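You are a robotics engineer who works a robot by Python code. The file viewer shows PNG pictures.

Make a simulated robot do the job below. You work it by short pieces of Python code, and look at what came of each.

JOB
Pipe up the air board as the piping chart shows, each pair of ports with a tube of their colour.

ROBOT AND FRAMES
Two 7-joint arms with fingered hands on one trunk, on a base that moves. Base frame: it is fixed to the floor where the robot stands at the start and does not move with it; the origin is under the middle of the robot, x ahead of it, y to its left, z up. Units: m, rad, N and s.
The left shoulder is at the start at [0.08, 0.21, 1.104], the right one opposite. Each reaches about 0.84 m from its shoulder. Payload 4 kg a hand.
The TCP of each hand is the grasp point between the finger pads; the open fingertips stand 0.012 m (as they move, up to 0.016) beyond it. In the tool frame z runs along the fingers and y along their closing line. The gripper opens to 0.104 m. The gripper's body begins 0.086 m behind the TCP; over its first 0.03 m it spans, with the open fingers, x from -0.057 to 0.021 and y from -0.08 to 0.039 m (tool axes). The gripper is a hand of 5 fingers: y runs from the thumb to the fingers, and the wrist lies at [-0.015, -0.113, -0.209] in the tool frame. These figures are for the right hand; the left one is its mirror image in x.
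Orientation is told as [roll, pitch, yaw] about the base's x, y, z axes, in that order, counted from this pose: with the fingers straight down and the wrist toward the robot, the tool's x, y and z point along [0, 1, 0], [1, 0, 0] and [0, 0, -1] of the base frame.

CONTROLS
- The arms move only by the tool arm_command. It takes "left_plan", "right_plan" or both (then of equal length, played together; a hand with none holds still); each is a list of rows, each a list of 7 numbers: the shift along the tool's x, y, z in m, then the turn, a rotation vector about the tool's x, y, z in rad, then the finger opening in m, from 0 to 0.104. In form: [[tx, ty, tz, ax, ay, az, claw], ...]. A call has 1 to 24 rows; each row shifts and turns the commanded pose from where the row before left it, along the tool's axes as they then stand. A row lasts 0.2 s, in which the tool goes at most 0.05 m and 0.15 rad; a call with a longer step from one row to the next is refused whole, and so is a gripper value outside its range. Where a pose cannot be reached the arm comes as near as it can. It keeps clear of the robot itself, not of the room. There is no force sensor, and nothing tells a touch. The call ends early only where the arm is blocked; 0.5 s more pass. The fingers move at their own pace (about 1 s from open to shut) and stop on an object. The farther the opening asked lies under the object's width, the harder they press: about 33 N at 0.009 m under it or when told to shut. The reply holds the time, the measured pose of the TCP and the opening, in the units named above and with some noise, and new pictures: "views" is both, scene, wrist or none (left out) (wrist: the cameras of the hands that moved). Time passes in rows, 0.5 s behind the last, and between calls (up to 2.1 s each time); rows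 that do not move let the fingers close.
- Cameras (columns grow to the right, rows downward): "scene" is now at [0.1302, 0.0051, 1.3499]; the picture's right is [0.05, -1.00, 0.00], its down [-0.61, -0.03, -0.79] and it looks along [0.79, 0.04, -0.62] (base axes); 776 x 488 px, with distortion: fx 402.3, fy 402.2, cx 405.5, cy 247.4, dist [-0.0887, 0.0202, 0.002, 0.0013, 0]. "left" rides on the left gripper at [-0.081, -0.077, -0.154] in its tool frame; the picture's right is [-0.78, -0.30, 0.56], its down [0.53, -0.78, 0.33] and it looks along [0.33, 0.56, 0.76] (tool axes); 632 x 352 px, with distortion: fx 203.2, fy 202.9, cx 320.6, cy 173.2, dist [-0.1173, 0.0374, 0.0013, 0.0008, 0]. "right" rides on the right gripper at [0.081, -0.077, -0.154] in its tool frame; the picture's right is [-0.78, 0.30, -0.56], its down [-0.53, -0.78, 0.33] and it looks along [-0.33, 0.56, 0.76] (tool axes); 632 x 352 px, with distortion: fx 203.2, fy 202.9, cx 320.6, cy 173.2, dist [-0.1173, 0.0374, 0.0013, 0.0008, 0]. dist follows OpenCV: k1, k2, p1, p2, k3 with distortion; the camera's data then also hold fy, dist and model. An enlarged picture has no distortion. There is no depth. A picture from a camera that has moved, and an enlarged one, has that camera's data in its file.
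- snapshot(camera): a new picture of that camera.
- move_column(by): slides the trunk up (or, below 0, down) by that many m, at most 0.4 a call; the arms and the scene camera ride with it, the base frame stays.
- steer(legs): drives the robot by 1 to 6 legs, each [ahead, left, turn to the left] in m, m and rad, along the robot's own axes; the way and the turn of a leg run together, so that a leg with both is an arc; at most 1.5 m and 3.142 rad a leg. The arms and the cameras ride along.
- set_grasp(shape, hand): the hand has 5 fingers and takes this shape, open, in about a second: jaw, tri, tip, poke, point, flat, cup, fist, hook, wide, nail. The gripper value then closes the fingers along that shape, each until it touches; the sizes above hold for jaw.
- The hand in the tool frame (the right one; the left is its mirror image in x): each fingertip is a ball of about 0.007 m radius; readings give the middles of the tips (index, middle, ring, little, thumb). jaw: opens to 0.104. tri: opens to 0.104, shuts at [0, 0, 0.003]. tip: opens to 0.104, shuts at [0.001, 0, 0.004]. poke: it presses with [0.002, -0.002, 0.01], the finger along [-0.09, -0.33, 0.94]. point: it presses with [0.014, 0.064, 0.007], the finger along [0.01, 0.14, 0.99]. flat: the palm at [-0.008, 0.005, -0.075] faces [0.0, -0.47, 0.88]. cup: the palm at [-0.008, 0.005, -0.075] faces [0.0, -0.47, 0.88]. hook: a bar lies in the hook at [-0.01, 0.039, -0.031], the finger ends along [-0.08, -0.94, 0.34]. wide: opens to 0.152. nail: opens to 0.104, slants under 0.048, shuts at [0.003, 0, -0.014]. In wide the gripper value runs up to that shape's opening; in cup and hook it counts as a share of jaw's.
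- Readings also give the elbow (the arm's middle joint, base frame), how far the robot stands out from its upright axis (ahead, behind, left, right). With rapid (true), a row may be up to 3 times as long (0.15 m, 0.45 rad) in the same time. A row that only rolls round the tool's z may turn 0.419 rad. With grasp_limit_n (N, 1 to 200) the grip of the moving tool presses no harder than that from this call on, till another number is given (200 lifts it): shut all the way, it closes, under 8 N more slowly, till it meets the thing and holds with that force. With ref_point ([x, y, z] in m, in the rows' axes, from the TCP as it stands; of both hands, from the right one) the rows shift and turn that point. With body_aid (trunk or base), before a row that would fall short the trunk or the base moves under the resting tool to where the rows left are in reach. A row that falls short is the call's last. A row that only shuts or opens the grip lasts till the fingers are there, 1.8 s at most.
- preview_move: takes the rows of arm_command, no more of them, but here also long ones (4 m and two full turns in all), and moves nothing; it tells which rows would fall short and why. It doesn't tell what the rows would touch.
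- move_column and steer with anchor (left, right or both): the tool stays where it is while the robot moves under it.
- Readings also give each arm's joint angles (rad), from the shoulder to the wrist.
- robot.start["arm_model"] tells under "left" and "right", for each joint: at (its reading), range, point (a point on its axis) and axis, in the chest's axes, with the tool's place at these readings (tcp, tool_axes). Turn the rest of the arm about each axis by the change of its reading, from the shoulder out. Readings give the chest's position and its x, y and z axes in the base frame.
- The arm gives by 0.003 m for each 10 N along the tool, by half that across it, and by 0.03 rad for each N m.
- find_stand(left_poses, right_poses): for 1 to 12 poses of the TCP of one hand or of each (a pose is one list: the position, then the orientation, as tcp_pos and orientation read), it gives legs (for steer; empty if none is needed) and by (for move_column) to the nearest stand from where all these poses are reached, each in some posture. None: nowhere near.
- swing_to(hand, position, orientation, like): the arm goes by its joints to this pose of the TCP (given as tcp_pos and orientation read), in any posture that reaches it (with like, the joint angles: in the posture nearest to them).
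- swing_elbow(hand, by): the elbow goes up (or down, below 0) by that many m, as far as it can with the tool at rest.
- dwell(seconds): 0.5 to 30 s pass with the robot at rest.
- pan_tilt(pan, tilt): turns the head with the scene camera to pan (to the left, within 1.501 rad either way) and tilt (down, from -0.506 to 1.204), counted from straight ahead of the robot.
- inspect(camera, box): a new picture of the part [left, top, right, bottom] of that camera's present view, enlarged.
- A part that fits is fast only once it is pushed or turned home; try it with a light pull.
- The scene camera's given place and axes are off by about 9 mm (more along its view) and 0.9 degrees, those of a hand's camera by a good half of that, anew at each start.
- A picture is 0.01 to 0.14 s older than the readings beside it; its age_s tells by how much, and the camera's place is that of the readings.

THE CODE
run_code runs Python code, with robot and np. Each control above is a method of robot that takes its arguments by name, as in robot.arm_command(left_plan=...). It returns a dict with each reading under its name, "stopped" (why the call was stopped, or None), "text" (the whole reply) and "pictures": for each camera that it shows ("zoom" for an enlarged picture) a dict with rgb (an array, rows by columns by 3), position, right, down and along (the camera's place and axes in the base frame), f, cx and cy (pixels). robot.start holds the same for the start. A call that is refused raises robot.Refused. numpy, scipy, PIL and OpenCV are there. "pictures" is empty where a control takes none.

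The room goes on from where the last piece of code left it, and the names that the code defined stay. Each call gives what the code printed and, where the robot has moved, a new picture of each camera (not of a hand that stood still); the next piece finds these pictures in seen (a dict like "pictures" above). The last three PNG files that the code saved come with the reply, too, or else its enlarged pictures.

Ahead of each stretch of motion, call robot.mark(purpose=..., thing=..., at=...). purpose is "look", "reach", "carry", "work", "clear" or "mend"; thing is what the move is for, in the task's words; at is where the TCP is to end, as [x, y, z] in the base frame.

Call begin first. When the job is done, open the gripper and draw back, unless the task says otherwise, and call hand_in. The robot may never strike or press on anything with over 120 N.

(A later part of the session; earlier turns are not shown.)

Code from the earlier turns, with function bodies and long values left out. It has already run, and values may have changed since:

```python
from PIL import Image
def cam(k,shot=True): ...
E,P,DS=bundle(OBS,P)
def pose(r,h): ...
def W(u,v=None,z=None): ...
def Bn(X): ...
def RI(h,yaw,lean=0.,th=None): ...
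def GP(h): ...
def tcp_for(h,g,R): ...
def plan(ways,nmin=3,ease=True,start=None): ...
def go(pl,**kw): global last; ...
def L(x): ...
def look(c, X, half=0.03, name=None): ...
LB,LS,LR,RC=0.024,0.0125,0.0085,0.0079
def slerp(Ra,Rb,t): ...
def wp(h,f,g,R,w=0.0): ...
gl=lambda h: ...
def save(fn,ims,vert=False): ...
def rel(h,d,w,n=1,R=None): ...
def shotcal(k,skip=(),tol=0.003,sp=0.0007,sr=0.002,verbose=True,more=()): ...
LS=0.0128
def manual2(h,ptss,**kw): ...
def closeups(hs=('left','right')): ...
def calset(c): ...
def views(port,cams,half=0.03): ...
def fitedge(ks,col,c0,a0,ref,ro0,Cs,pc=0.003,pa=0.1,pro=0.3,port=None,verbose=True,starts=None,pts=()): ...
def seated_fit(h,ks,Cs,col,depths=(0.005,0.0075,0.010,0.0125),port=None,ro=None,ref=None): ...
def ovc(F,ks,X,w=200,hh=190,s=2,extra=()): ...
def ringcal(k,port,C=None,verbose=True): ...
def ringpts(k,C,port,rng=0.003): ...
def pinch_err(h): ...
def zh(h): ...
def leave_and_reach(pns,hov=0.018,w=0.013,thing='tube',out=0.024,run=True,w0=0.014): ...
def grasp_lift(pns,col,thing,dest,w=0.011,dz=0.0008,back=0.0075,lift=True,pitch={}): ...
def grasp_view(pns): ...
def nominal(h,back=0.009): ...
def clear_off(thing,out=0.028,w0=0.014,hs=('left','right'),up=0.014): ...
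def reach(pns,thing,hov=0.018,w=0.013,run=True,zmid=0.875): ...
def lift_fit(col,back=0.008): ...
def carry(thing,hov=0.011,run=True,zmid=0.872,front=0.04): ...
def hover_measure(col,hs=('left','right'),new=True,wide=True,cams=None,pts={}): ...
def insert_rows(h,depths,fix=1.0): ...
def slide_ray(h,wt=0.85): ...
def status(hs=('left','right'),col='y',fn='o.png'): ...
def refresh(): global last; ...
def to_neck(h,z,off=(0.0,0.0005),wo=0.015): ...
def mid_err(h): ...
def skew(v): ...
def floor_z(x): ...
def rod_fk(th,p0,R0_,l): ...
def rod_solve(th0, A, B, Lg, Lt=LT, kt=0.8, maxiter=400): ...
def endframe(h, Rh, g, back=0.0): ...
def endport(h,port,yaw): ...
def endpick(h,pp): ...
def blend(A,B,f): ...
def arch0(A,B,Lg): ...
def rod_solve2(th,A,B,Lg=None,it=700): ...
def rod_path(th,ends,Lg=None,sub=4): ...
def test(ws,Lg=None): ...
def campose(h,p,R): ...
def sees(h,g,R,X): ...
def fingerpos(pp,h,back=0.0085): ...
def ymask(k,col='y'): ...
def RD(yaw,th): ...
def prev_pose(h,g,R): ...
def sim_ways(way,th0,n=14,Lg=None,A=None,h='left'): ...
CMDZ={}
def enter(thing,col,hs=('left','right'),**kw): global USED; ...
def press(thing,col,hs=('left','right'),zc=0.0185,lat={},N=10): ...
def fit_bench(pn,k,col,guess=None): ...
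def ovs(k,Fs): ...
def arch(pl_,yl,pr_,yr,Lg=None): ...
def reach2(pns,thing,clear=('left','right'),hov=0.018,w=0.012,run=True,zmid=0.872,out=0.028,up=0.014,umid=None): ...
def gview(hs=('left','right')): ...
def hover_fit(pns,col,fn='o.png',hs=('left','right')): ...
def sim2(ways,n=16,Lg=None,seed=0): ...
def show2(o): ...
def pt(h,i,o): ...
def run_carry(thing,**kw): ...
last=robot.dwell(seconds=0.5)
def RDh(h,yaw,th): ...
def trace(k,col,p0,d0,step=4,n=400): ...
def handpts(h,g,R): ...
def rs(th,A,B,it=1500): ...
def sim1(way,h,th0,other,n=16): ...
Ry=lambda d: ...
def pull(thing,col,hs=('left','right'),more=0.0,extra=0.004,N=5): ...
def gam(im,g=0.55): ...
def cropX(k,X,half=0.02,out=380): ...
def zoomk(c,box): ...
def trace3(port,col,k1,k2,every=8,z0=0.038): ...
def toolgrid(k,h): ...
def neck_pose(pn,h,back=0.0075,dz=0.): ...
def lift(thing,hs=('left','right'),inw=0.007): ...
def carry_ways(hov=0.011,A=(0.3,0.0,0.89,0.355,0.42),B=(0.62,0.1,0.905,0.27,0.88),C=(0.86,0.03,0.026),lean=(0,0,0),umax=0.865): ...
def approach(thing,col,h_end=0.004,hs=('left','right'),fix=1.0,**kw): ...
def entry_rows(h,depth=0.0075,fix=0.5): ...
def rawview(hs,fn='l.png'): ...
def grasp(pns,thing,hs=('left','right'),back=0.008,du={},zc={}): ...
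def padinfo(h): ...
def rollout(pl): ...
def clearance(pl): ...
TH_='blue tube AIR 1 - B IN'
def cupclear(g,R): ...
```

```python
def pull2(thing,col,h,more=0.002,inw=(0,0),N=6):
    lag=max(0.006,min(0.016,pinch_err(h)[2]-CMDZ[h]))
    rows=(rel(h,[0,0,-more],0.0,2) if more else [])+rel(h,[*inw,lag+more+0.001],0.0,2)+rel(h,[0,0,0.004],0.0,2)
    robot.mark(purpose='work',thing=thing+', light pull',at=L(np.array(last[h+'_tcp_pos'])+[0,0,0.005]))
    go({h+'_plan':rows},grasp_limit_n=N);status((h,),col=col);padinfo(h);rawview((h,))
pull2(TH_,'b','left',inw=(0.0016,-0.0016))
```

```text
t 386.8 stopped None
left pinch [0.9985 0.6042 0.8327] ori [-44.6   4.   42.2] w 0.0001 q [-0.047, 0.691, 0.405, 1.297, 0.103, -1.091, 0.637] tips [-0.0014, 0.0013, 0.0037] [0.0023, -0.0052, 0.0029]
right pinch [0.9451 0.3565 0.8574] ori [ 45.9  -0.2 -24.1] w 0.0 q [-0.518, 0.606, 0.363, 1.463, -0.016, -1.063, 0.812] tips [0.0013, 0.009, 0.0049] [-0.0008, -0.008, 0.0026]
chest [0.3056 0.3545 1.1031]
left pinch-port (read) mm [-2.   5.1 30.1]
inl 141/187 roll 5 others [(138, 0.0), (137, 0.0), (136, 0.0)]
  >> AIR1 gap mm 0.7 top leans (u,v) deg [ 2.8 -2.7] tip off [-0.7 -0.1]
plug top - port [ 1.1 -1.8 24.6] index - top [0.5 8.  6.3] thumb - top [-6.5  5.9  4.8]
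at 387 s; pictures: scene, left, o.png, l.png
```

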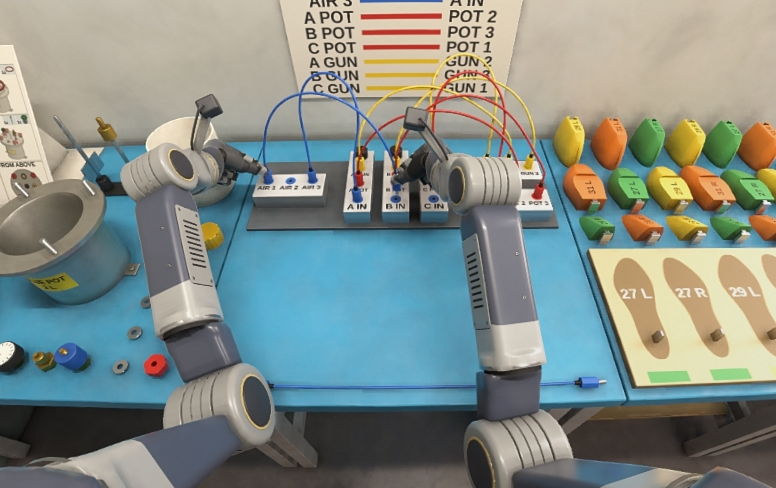

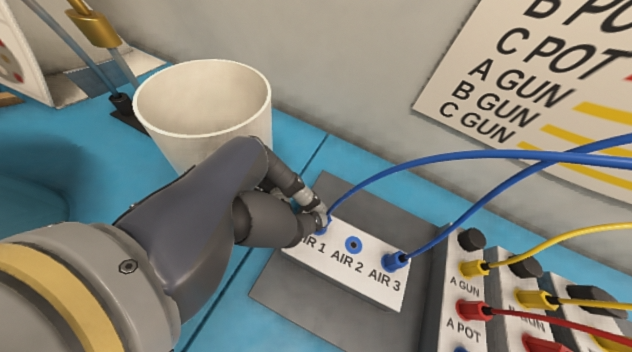

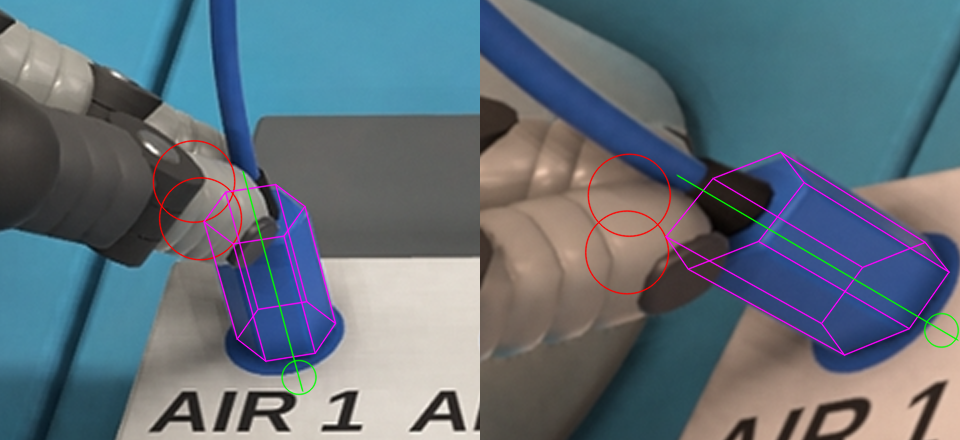

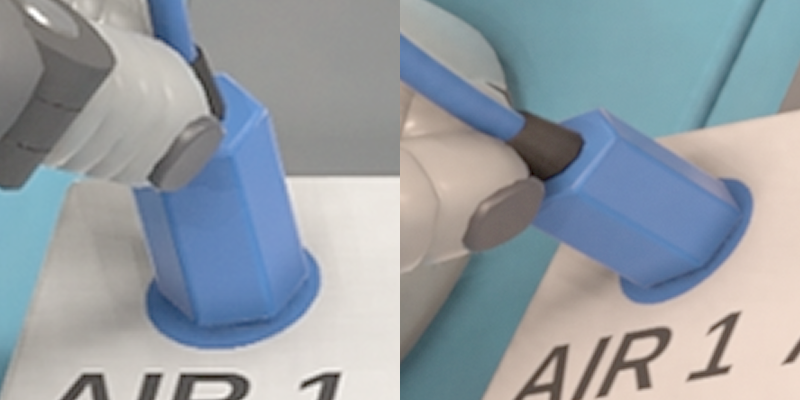

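```python
robot.mark(purpose='clear',thing=TH_,at=L(np.array(last['left_tcp_pos'])))
go({'left_plan':rel('left',[-0.0006,0.0006,0.001],0.011,1)})
status(('left',),col='b');rawview(('left',))
```

```text
t 387.5 stopped None
left pinch [0.9981 0.6003 0.8373] ori [-44.7   3.8  42. ] w 0.0077 q [-0.051, 0.691, 0.403, 1.302, 0.105, -1.094, 0.639] tips [0.0, 0.013, 0.0047] [-0.0004, -0.0119, 0.0033]
right pinch [0.9465 0.3555 0.8569] ori [ 45.9  -0.1 -24.1] w 0.0 q [-0.518, 0.604, 0.363, 1.463, -0.016, -1.063, 0.812] tips [0.0013, 0.009, 0.0049] [-0.0008, -0.008, 0.0026]
chest [0.305  0.3521 1.1037]
left pinch-port (read) mm [ 0.2  2.2 34.5]
inl 135/166 roll 6 others [(132, 0.1), (132, 0.1), (131, 0.1)]
  >> AIR1 gap mm 0.7 top leans (u,v) deg [ 1.4 -1.3] tip off [-0.7 -0.3]
at 388 s; pictures: scene, left, o.png, l.png
```

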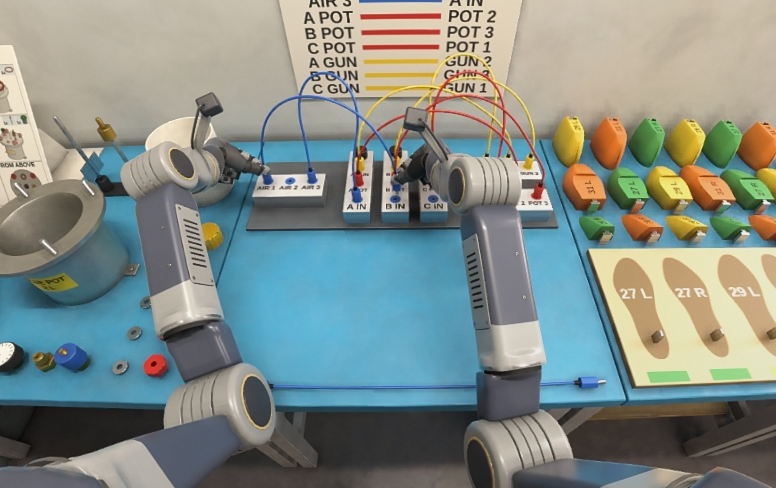

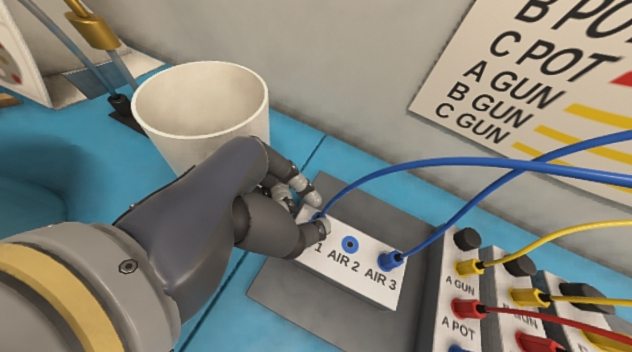

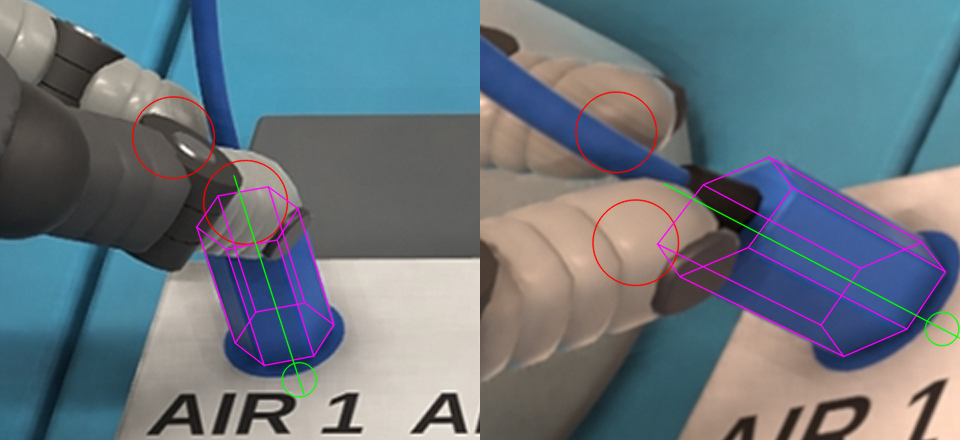

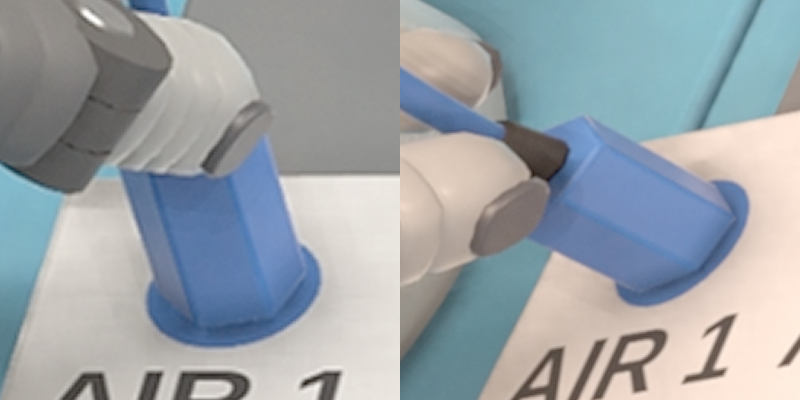

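```python
ims=[]
for port in ('AIR1','AIR3','AIN'):
    X=P[port]+[0,0,0.01];ks=(look('scene',X,0.02),look('right',X,0.02))
    Cs={ks[0]:shotcal(ks[0],verbose=False)}
    try: Cs[ks[1]]=ringcal(ks[1],port,verbose=False)
    except Exception: Cs[ks[1]]=cam(ks[1])
    for ro in (0.0,):
        st=[[d-0.008,0,0,0,0,dr] for d in (0.0115,0.0125) for dr in (-0.4,-0.2,0,0.2,0.4)]
        F=fitedge(ks,'b',P[port]+[0,0,LB+LS-0.008],np.array([0,0,-1.]),W(0,1,0),0.,Cs,pc=0.005,pa=0.03,pro=1.0,port=port,starts=st)
        t=F['c']+F['a']*(LB+LS);print(port,'gap %.2f'%((t[2]-P[port][2]+LS)*1000),(-np.degrees(Bn(F['a'])[:2])).round(1),(Bn(t-P[port])[:2]*1000).round(1))
    ims.append(np.concatenate([gam(cropX(k,P[port]+[0,0,0.004],0.014,420)) for k in ks],0))
save('l.png',ims)
```

```text
inl 141/165 roll 41 others [(135, 0.0), (130, 0.2), (129, 0.2)]
AIR1 gap 0.46 [ 1.1 -1.6] [-0.4 -0. ]
inl 161/202 roll 22 others [(152, 0.0), (151, 0.0), (151, 0.0)]
AIR3 gap 0.19 [ 1.1 -0.2] [-1.1 -1.3]
inl 154/175 roll -18 others [(149, 0.0), (148, 0.0), (148, 0.0)]
AIN gap -0.39 [1.5 2.8] [-0.8 -0.8]
at 388 s; pictures: l.png
```

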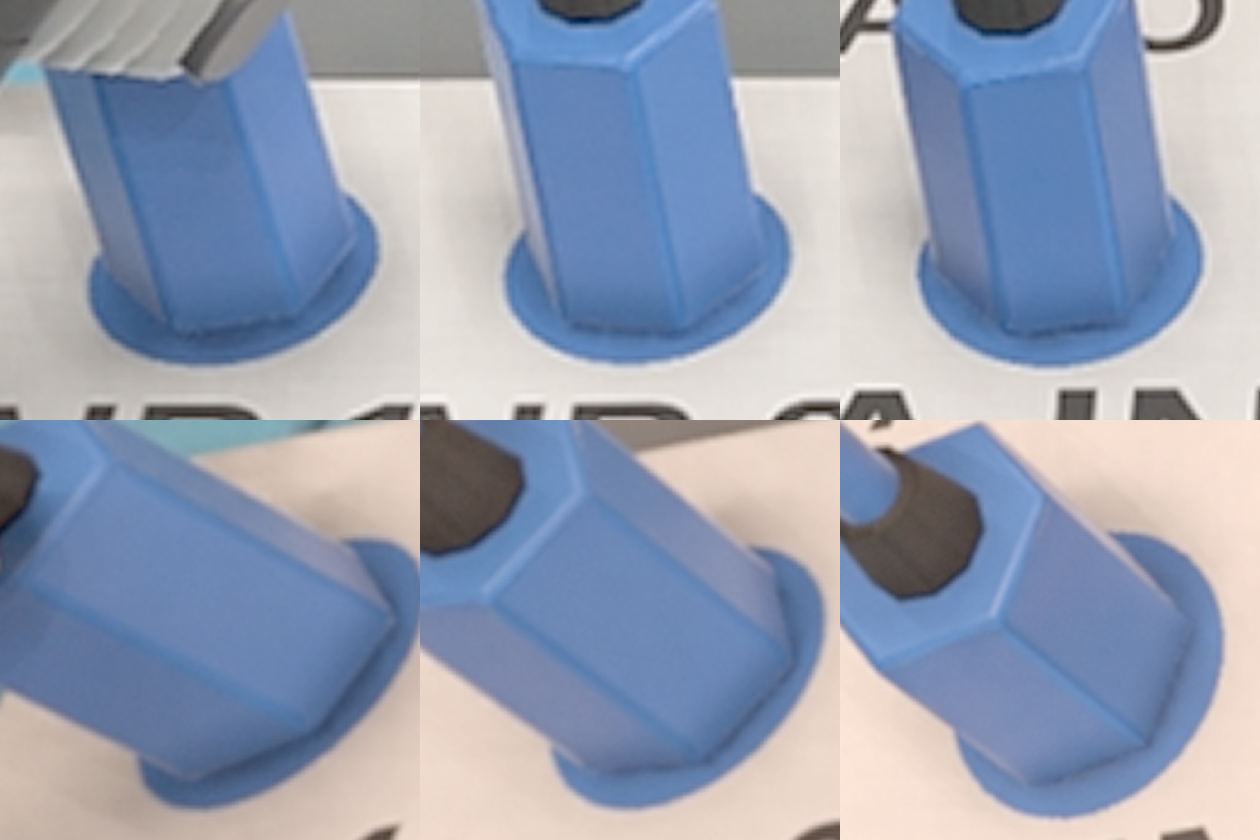

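```python
h='left'
rows=rel(h,[0.0008,-0.0009,-0.003],0.011,1)+[[0.]*7]+rel(h,[-0.0007,0.0003,-0.0165],0.0,5)
CMDZ[h]=0.015
robot.mark(purpose='work',thing=TH_,at=L(P['AIR1']+[0,0,0.028]))
go({'left_plan':rows},grasp_limit_n=10);status((h,),col='b');padinfo(h)
ims=[np.concatenate([gam(cropX(look(c,P[port]+[0,0,0.01],0.02),P[port]+[0,0,0.004],0.014,420)) for c in ('scene','right')],0) for port in ('AIR1','AIR3')]
save('l.png',ims)
```

```text
t 390.3 stopped None
left pinch [0.9994 0.6037 0.8303] ori [-45.7   3.2  42.2] w 0.0005 q [-0.045, 0.675, 0.407, 1.278, 0.127, -1.042, 0.621] tips [-0.0006, 0.0059, 0.0045] [-0.0024, -0.0094, 0.0034]
right pinch [0.9451 0.3549 0.8569] ori [ 45.9  -0.1 -24.1] w 0.0 q [-0.517, 0.606, 0.363, 1.456, -0.016, -1.059, 0.812] tips [0.0013, 0.009, 0.0049] [-0.0008, -0.008, 0.0026]
chest [0.3021 0.3534 1.1023]
left pinch-port (read) mm [ 0.3  3.4 28.7]
inl 127/148 roll 4 others [(122, 0.1), (122, 0.0), (121, 0.0)]
  >> AIR1 gap mm 0.5 top leans (u,v) deg [ 4.4 -0.4] tip off [-1.  -0.2]
plug top - port [ 1.8 -0.5 24.4] index - top [4.  9.1 2.9] thumb - top [-7.  -1.4  5.8]
at 391 s; pictures: scene, left, o.png, l.png
```

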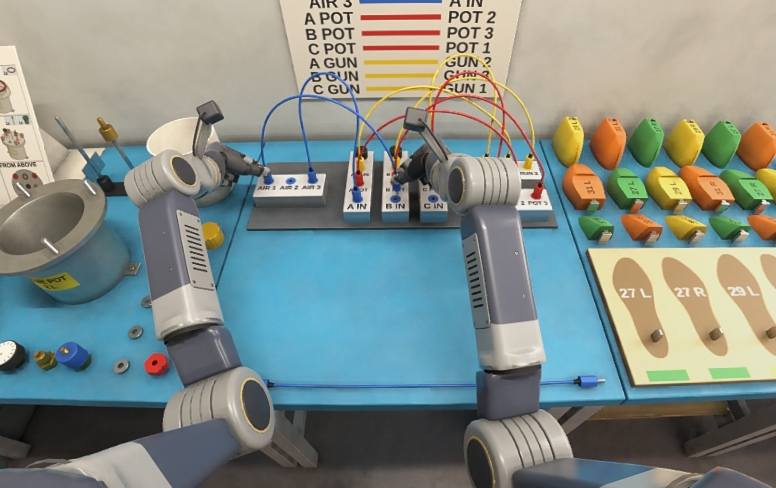

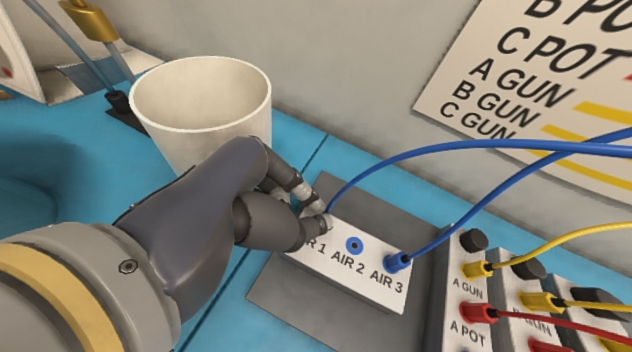

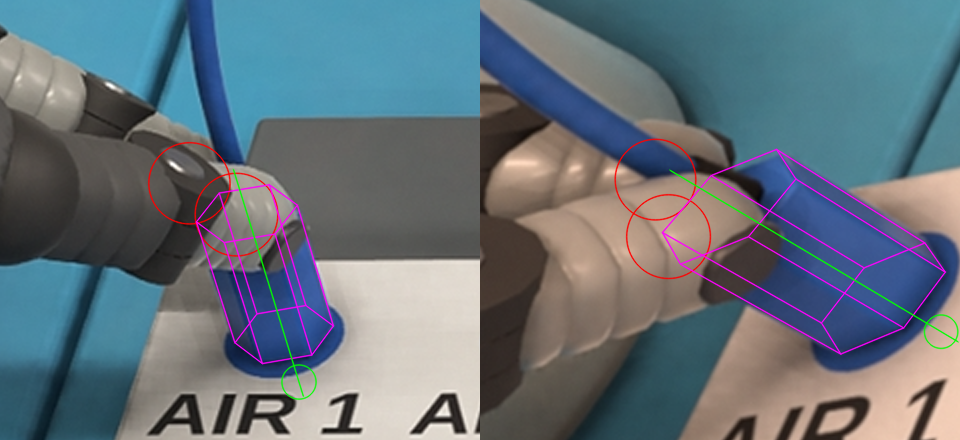

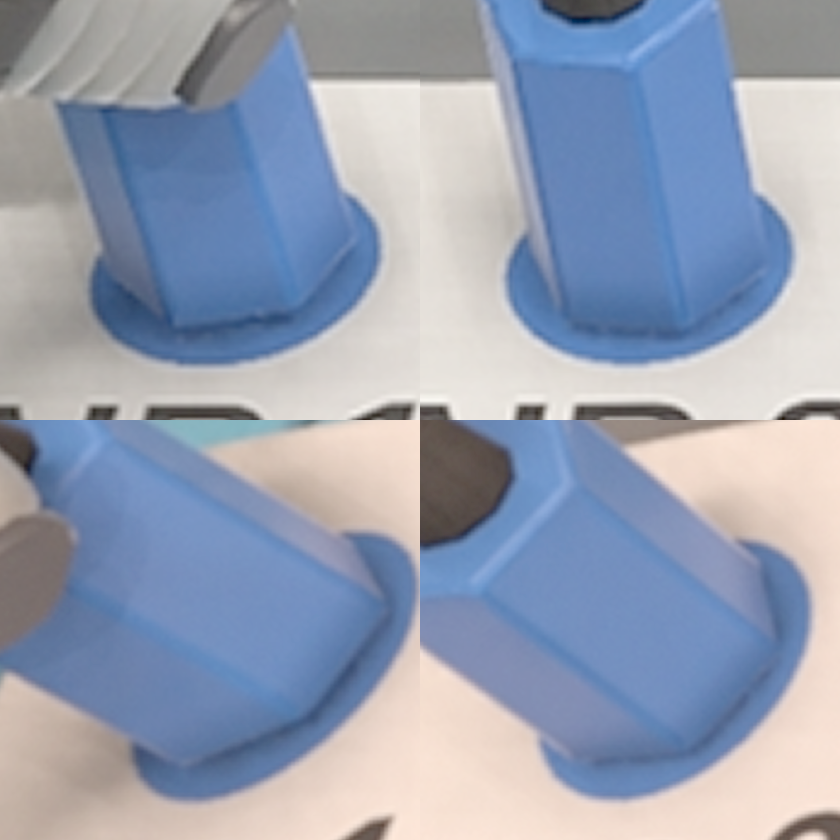

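```python
robot.mark(purpose='work',thing=TH_,at=L(P['AIR1']+[0,0,0.028]))
go({'left_plan':rel('left',[-0.0024,0.0002,-0.001],0.0,3)},grasp_limit_n=10);CMDZ['left']-=0.001;status(('left',),col='b');padinfo('left')
ims=[np.concatenate([gam(cropX(look(c,P[port]+[0,0,0.01],0.02),P[port]+[0,0,0.004],0.014,420)) for c in ('scene','right')],0) for port in ('AIR1','AIR3')]
save('l.png',ims)
```

```text
t 391.6 stopped None
left pinch [0.9969 0.6045 0.8293] ori [-45.7   3.1  42.2] w 0.0001 q [-0.045, 0.665, 0.408, 1.292, 0.131, -1.042, 0.621] tips [-0.0018, 0.0041, 0.004] [-0.0024, -0.0103, 0.0036]
right pinch [0.9455 0.3548 0.8568] ori [ 45.9  -0.1 -24.1] w 0.0 q [-0.517, 0.606, 0.363, 1.456, -0.016, -1.059, 0.812] tips [0.0013, 0.009, 0.0049] [-0.0008, -0.008, 0.0026]
chest [0.3041 0.3541 1.1035]
left pinch-port (read) mm [-3.   3.1 28.3]
inl 124/142 roll 5 others [(122, 0.1), (121, 0.0), (120, 0.1)]
  >> AIR1 gap mm 0.3 top leans (u,v) deg [ 1.2 -0.5] tip off [-0.5 -0.1]
plug top - port [ 0.3 -0.4 24.3] index - top [2.  8.3 3.2] thumb - top [-8.5 -1.4  4.7]
at 392 s; pictures: scene, o.png, l.png
```

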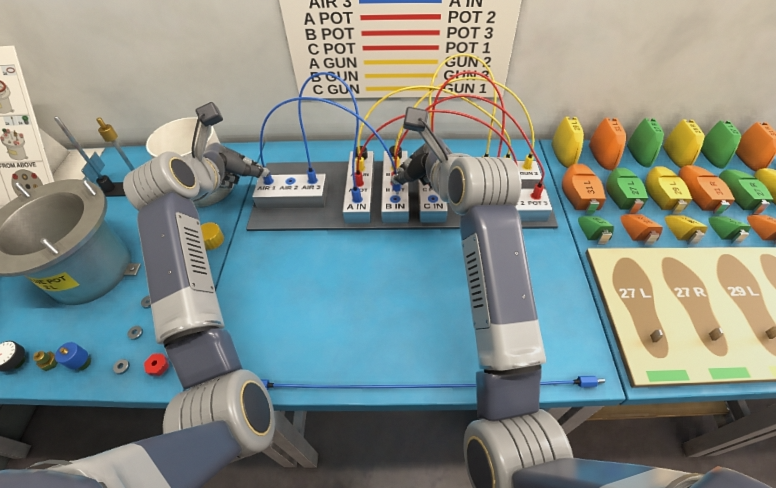

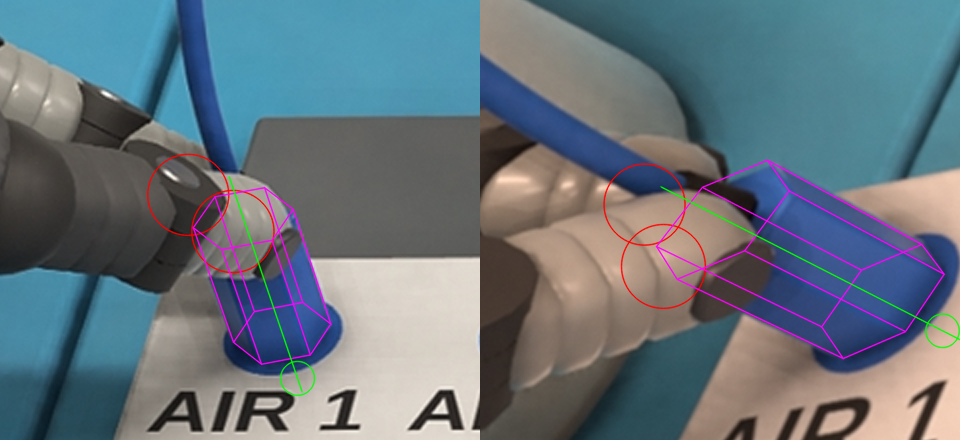

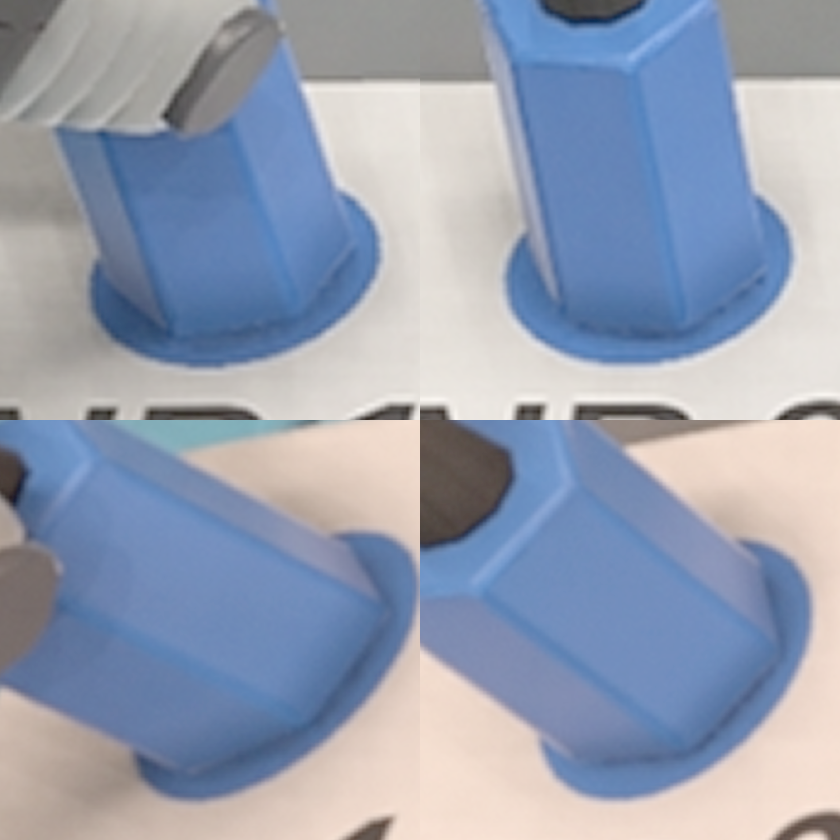

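```python
h='left';lag=pinch_err(h)[2]-CMDZ[h];g0=gl(h)+[0,0,0.002];R0_=pose(last,h)[1];Re=RI(h,np.radians(12));ge=W(0.875,0.59,0.862)
way=[wp(h,0.08,g0,R0_,0.011),wp(h,0.5,g0+W(-0.05,0.008,0.02),slerp(R0_,Re,0.2),0.011),wp(h,1.0,ge,Re,0.011)]
pl=plan({h:way},nmin=8,start={h:(tcp_for(h,g0,R0_),R0_)})
for r_ in pl['left_plan']: r_[6]=0.011
print([round(cupclear(*a)*100) for a in rollout(pl)['left']])
pl['left_plan']=rel(h,[0,0,lag+0.002],0.0,2)+pl['left_plan']
print(len(pl['left_plan']));t=robot.preview_move(**pl)['text'];print(t[:t.find('left fingertips')])
if t.startswith('every'):
    robot.mark(purpose='clear',thing=TH_,at=L(way[-1][1]));go(pl)
    CAMS={};nominal('right',0.0065);hover_measure('b',hs=('right',));rawview(('right',))
```

```text
[2, 3, 4, 6, 7, 8, 8, 9]
10
every row is in reach

t 394.7 stopped None
left pinch [0.8762 0.5869 0.8656] ori [-45.5   1.1  11.9] w 0.0103 q [0.103, 0.579, 0.45, 1.569, 0.593, -1.585, 0.11] tips [-0.0012, 0.0126, 0.0047] [-0.0005, -0.0141, 0.0028]
right pinch [0.9458 0.3559 0.8544] ori [ 45.8  -0.  -24.1] w 0.0 q [-0.518, 0.604, 0.363, 1.461, -0.016, -1.061, 0.812] tips [0.0013, 0.009, 0.0049] [-0.0008, -0.008, 0.0026]
chest [0.3052 0.3541 1.1032]
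s_593 ring pts 74 / 72 shift mm [-0.14 -0.29]
l_594 ring pts 52 / 72 shift mm [ 0.1 -0.9]
inl 125/158 roll 2 others [(124, 0.0), (124, 0.0), (124, 0.0)]
right pivot 1.4 side 2.0 roll 2 tips (along,up,side) mm [[-3.0, 0.3, 7.6], [-3.6, 3.5, -9.4]]
  >> right BIN tip offset mm [ 1.5  -3.25 11.8 ] axis tilt deg [ 1.2 -2.2]
at 395 s; pictures: scene, left, o.png, l.png
```

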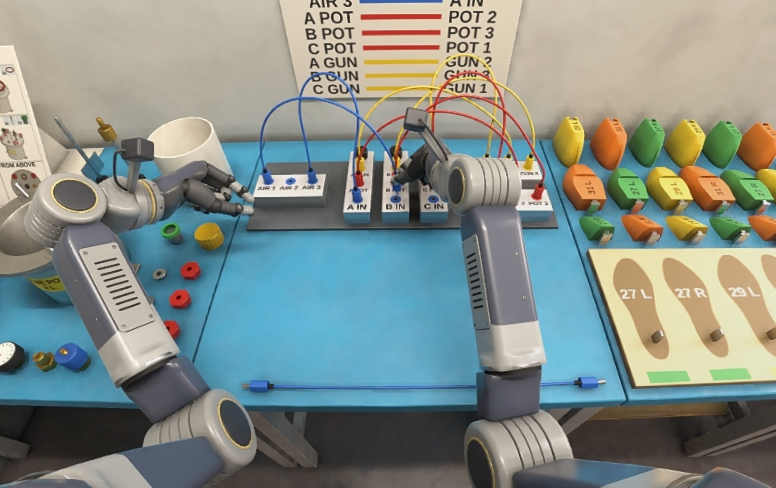

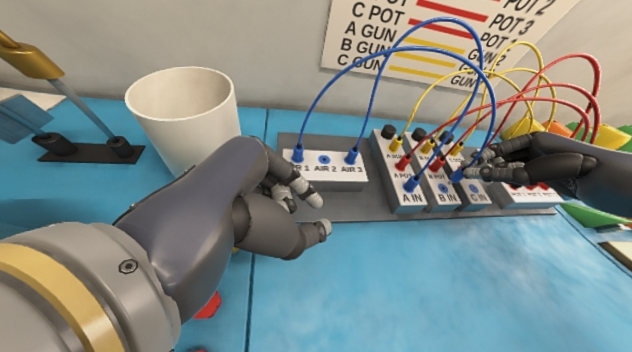

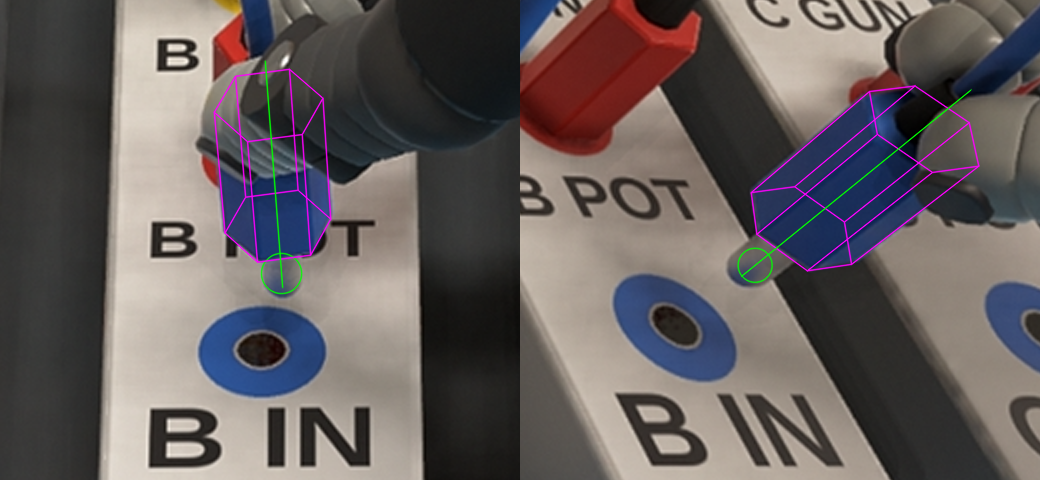

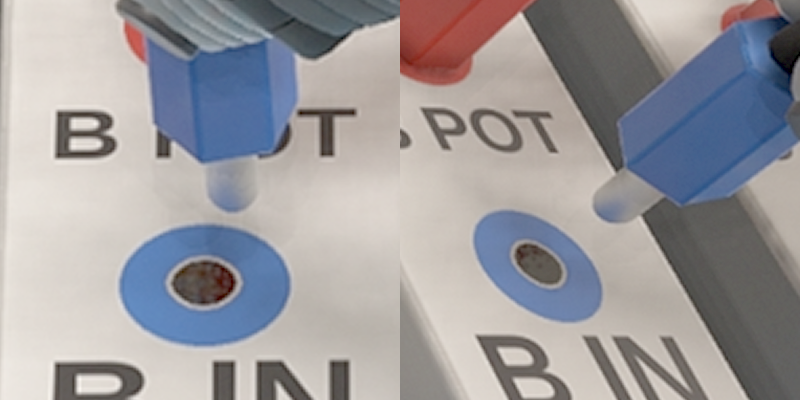

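```python
k=look('scene',W(0.625,0.54,0.7675),0.04);F=fit_bench('L9',k,'b',guess=(0.625,0.534));Image.fromarray(ovs(k,[F])).save('b.png')
approach(TH_,'b',h_end=0.004,hs=('right',),fix=1.0); rawview(('right',))
```

```text
L9 [0.623  0.5336 0.7675 0.0024]
t 395.7 stopped None
left pinch [0.8764 0.5868 0.8656] ori [-45.7   1.1  11.9] w 0.0103 q [0.103, 0.581, 0.45, 1.567, 0.592, -1.585, 0.112] tips [-0.0012, 0.0126, 0.0047] [-0.0005, -0.0141, 0.0028]
right pinch [0.9445 0.3582 0.8491] ori [ 47.6   1.9 -24.2] w 0.0 q [-0.517, 0.593, 0.377, 1.447, 0.026, -1.049, 0.819] tips [0.0013, 0.009, 0.0049] [-0.0008, -0.008, 0.0026]
chest [0.3051 0.3541 1.1032]
s_596 ring pts 66 / 64 shift mm [-0.12 -0.24]
l_597 ring pts 53 / 64 shift mm [-0.12 -0.29]
inl 122/160 roll 1 others [(122, 0.0), (122, 0.0), (122, 0.0)]
right pivot 1.6 side 2.9 roll 1 tips (along,up,side) mm [[-4.4, -0.1, 8.0], [-5.3, 3.1, -9.0]]
  >> right BIN tip offset mm [-0.55  0.17  4.93] axis tilt deg [ 0.9 -0.4]
at 396 s; pictures: scene, right, b.png, o.png, l.png
```

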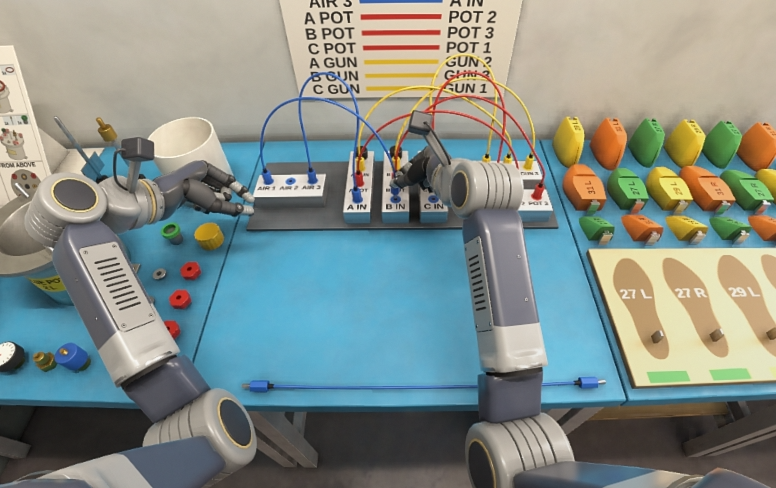

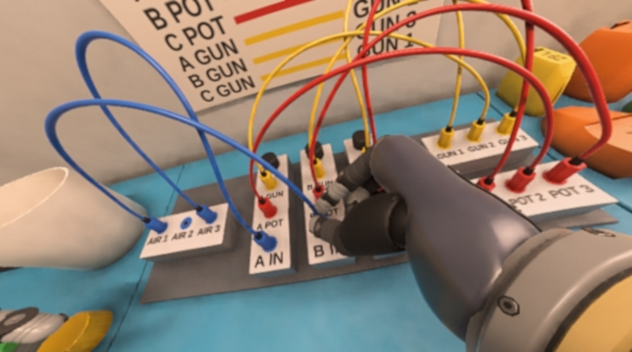

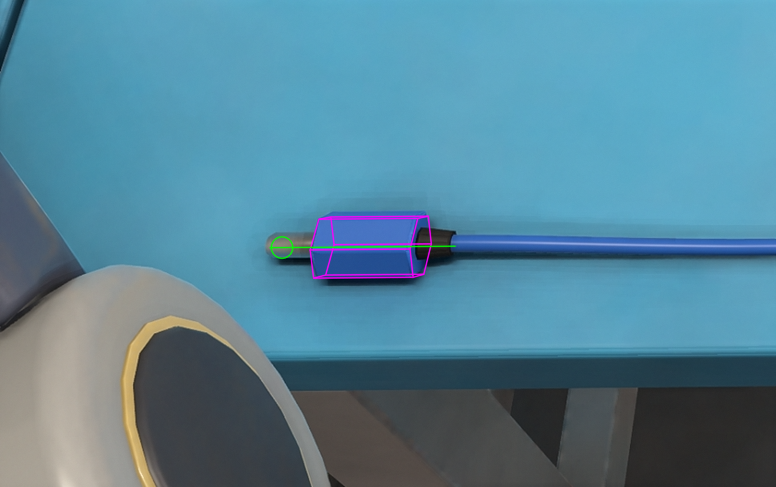

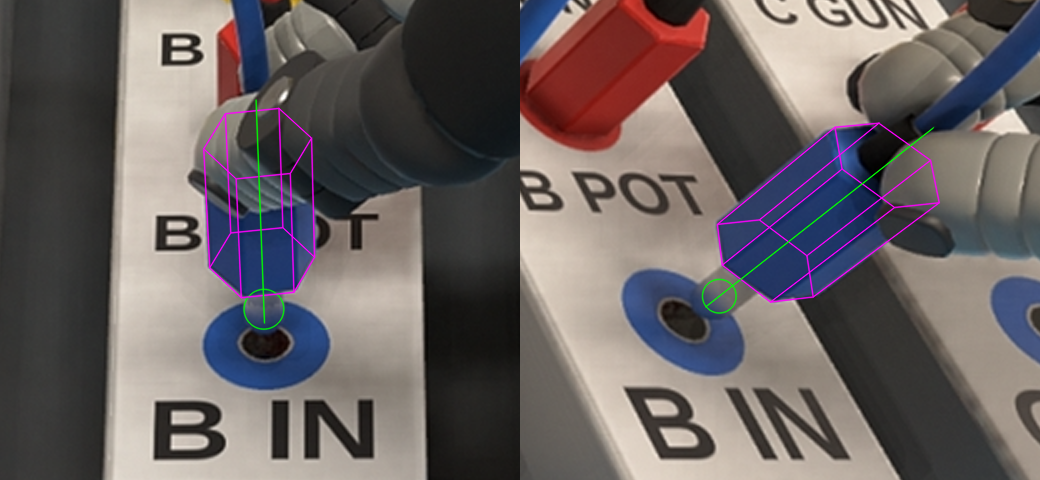

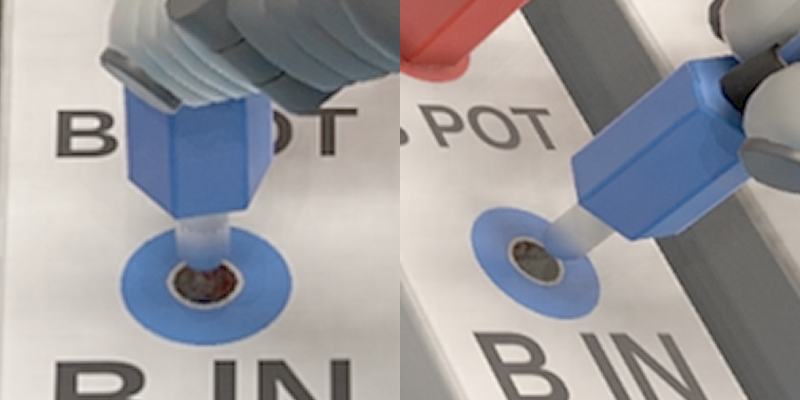

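```python
enter(TH_,'b',('right',)); padinfo('right'); rawview(('right',))
```

```text
right commanded pinch-port mm [-1.1 -1.1 34.2] uprighting [ 0.3 -0.1  0. ]
t 396.9 stopped None
left pinch [0.8762 0.5868 0.8655] ori [-45.7   1.1  11.9] w 0.0103 q [0.103, 0.579, 0.45, 1.567, 0.592, -1.585, 0.11] tips [-0.0012, 0.0126, 0.0047] [-0.0005, -0.0141, 0.0028]
right pinch [0.9478 0.3566 0.8383] ori [ 47.5   2.3 -24.1] w 0.0 q [-0.511, 0.581, 0.38, 1.424, 0.037, -1.023, 0.81] tips [0.0013, 0.009, 0.0049] [0.0, -0.0084, 0.0029]
chest [0.3047 0.354  1.1032]
right pinch-port (read) mm [ 1.  -1.9 36. ]
inl 125/152 roll -1 others [(120, 0.2), (118, 0.2), (117, 0.2)]
  >> BIN gap mm 6.4 top leans (u,v) deg [ 0.8 -2.7] tip off [-0.1  0.4]
plug top - port [ 0.4 -1.3 30.3] index - top [ 9.  -3.1  5.1] thumb - top [-7.8  1.9  6.2]
at 397 s; pictures: scene, right, o.png, l.png
```

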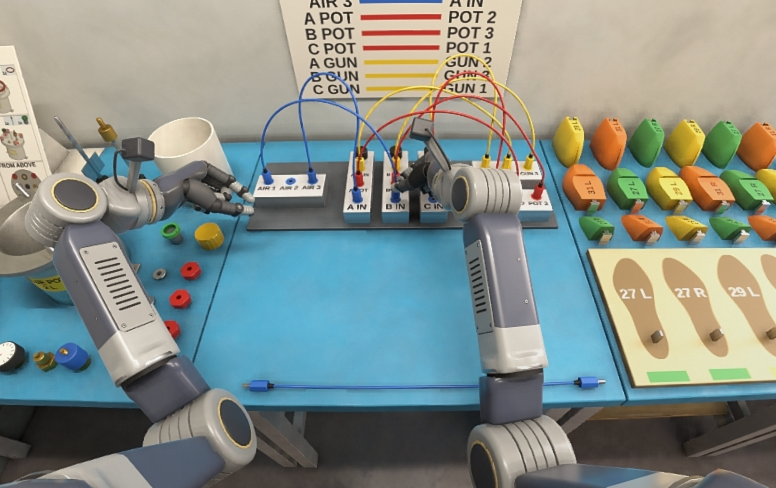

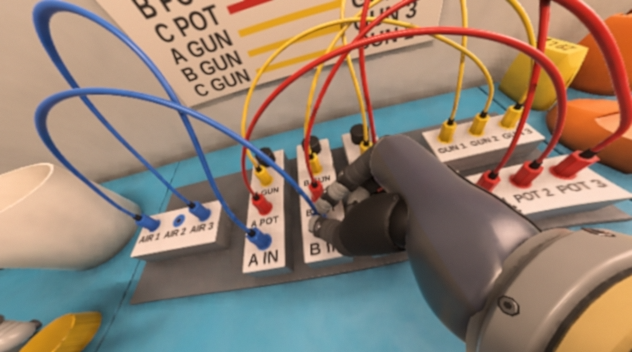

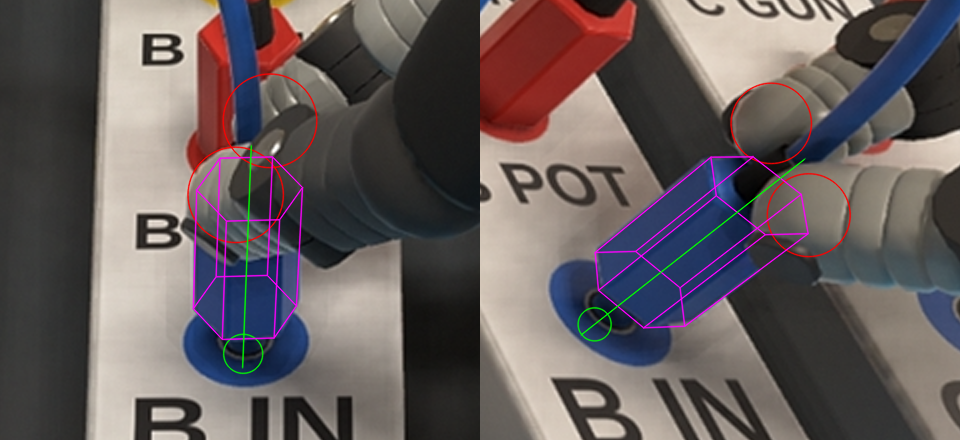

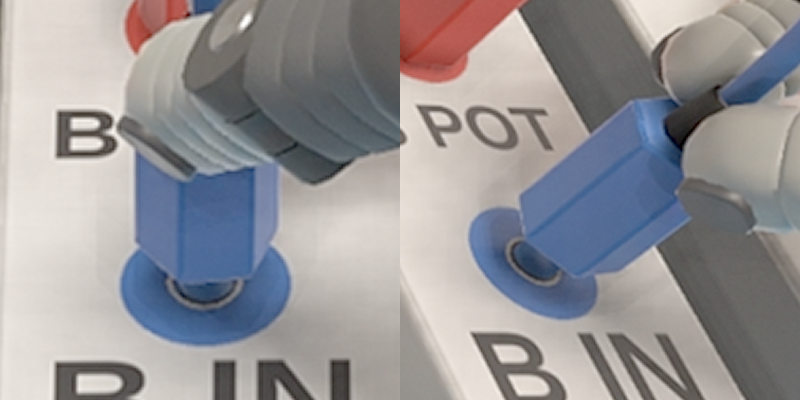

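```python
press(TH_,'b',('right',),zc=0.0165,lat={'right':(-0.0009,0.001)}); padinfo('right');rawview(('right',))
```

```text
t 398.2 stopped None
left pinch [0.8751 0.5885 0.8667] ori [-45.7   1.   11.9] w 0.0103 q [0.105, 0.581, 0.45, 1.564, 0.592, -1.585, 0.11] tips [-0.0012, 0.0126, 0.0047] [-0.0005, -0.0141, 0.0028]
right pinch [0.9459 0.3567 0.829 ] ori [ 48.2   2.  -24.2] w 0.0 q [-0.511, 0.562, 0.382, 1.407, 0.051, -0.976, 0.808] tips [0.0033, 0.007, 0.0051] [0.0019, -0.0082, 0.0043]
chest [0.3019 0.3536 1.1035]
right pinch-port (read) mm [-1.   0.3 27.7]
inl 129/156 roll -2 others [(124, 0.0), (104, 1.9), (102, 1.9)]
  >> BIN gap mm -0.6 top leans (u,v) deg [1.1 2.5] tip off [ 0.2 -0.6]
plug top - port [ 0.9  1.  23.3] index - top [ 5.4 -3.1  4.3] thumb - top [-9.1  1.7  4.3]
at 398 s; pictures: scene, right, o.png, l.png
```

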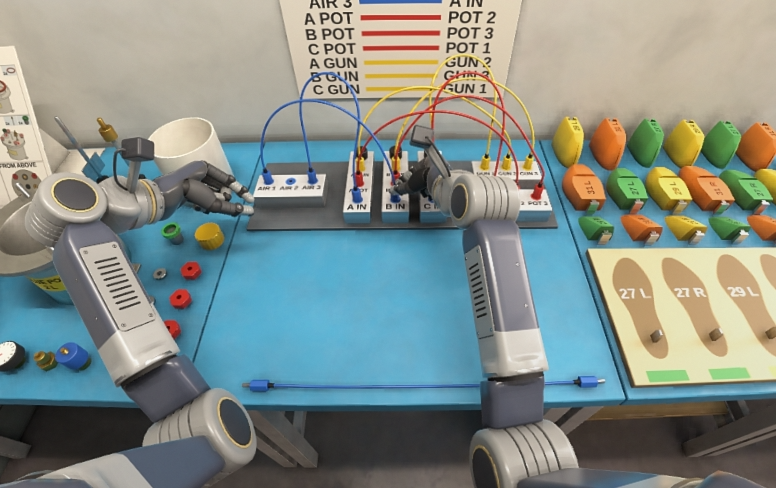

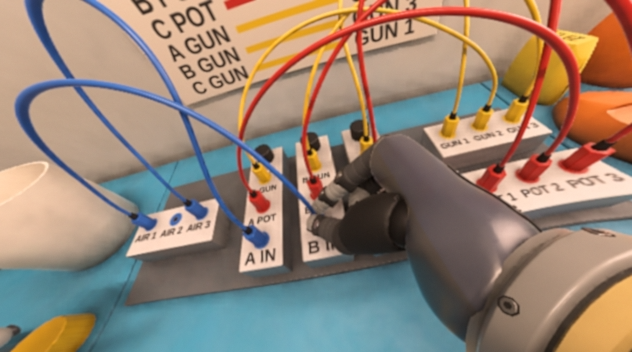

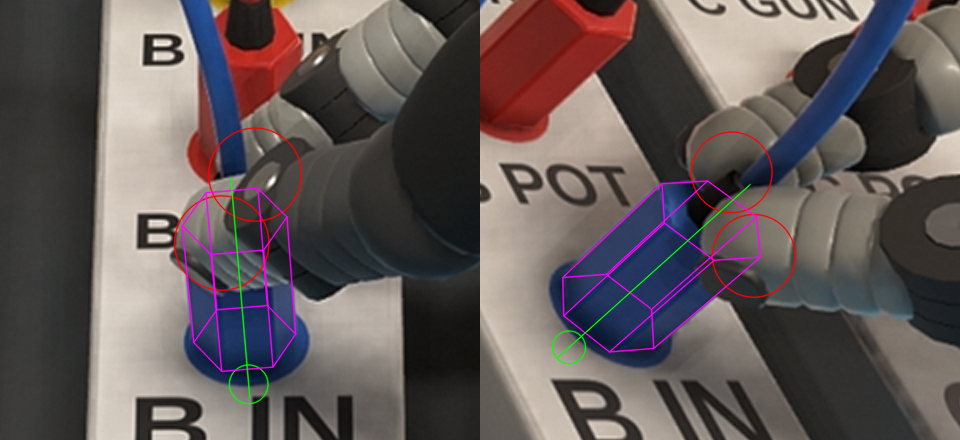

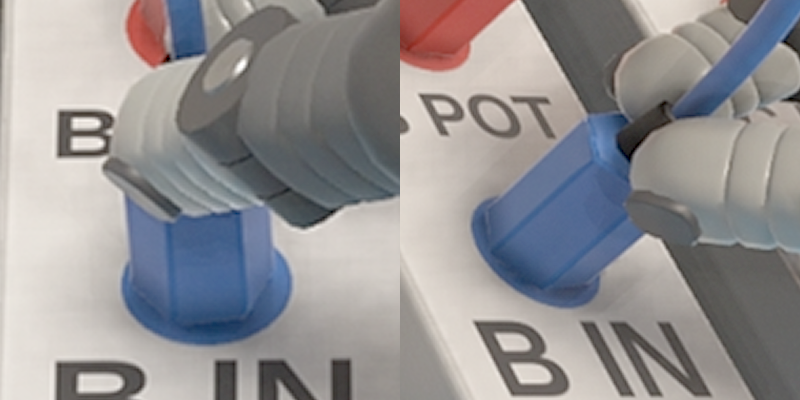

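```python
h='right';lag=pinch_err(h)[2]-CMDZ[h]
rows=rel(h,[-0.0004,-0.001,-0.002],0.0,2)+rel(h,[0.0004,0.0008,lag+0.003],0.0,2)+rel(h,[0,0,0.004],0.0,2)
robot.mark(purpose='work',thing=TH_+', light pull',at=L(np.array(last[h+'_tcp_pos'])+[0,0,0.005]))
go({h+'_plan':rows},grasp_limit_n=6);status((h,),col='b');padinfo(h);rawview((h,))
```

```text
t 399.9 stopped None
left pinch [0.8754 0.5865 0.866 ] ori [-45.6   1.2  11.8] w 0.0103 q [0.105, 0.581, 0.452, 1.569, 0.592, -1.588, 0.112] tips [-0.0012, 0.0126, 0.0047] [-0.0005, -0.0141, 0.0028]
right pinch [0.9464 0.3573 0.833 ] ori [ 47.    2.5 -24.1] w 0.0 q [-0.515, 0.579, 0.377, 1.417, 0.03, -1.019, 0.819] tips [0.0009, 0.0091, 0.0049] [-0.0015, -0.0069, 0.0032]
chest [0.3061 0.3537 1.1032]
right pinch-port (read) mm [ 0.1 -2.  29.8]
inl 142/167 roll -3 others [(140, 0.0), (111, 2.3), (109, 2.4)]
  >> BIN gap mm -0.5 top leans (u,v) deg [1.1 1.8] tip off [ 0.  -0.3]
plug top - port [ 0.7  0.8 23.4] index - top [ 7.2 -4.7  6.3] thumb - top [-8.6 -0.8  6.4]
at 400 s; pictures: scene, right, o.png, l.png
```

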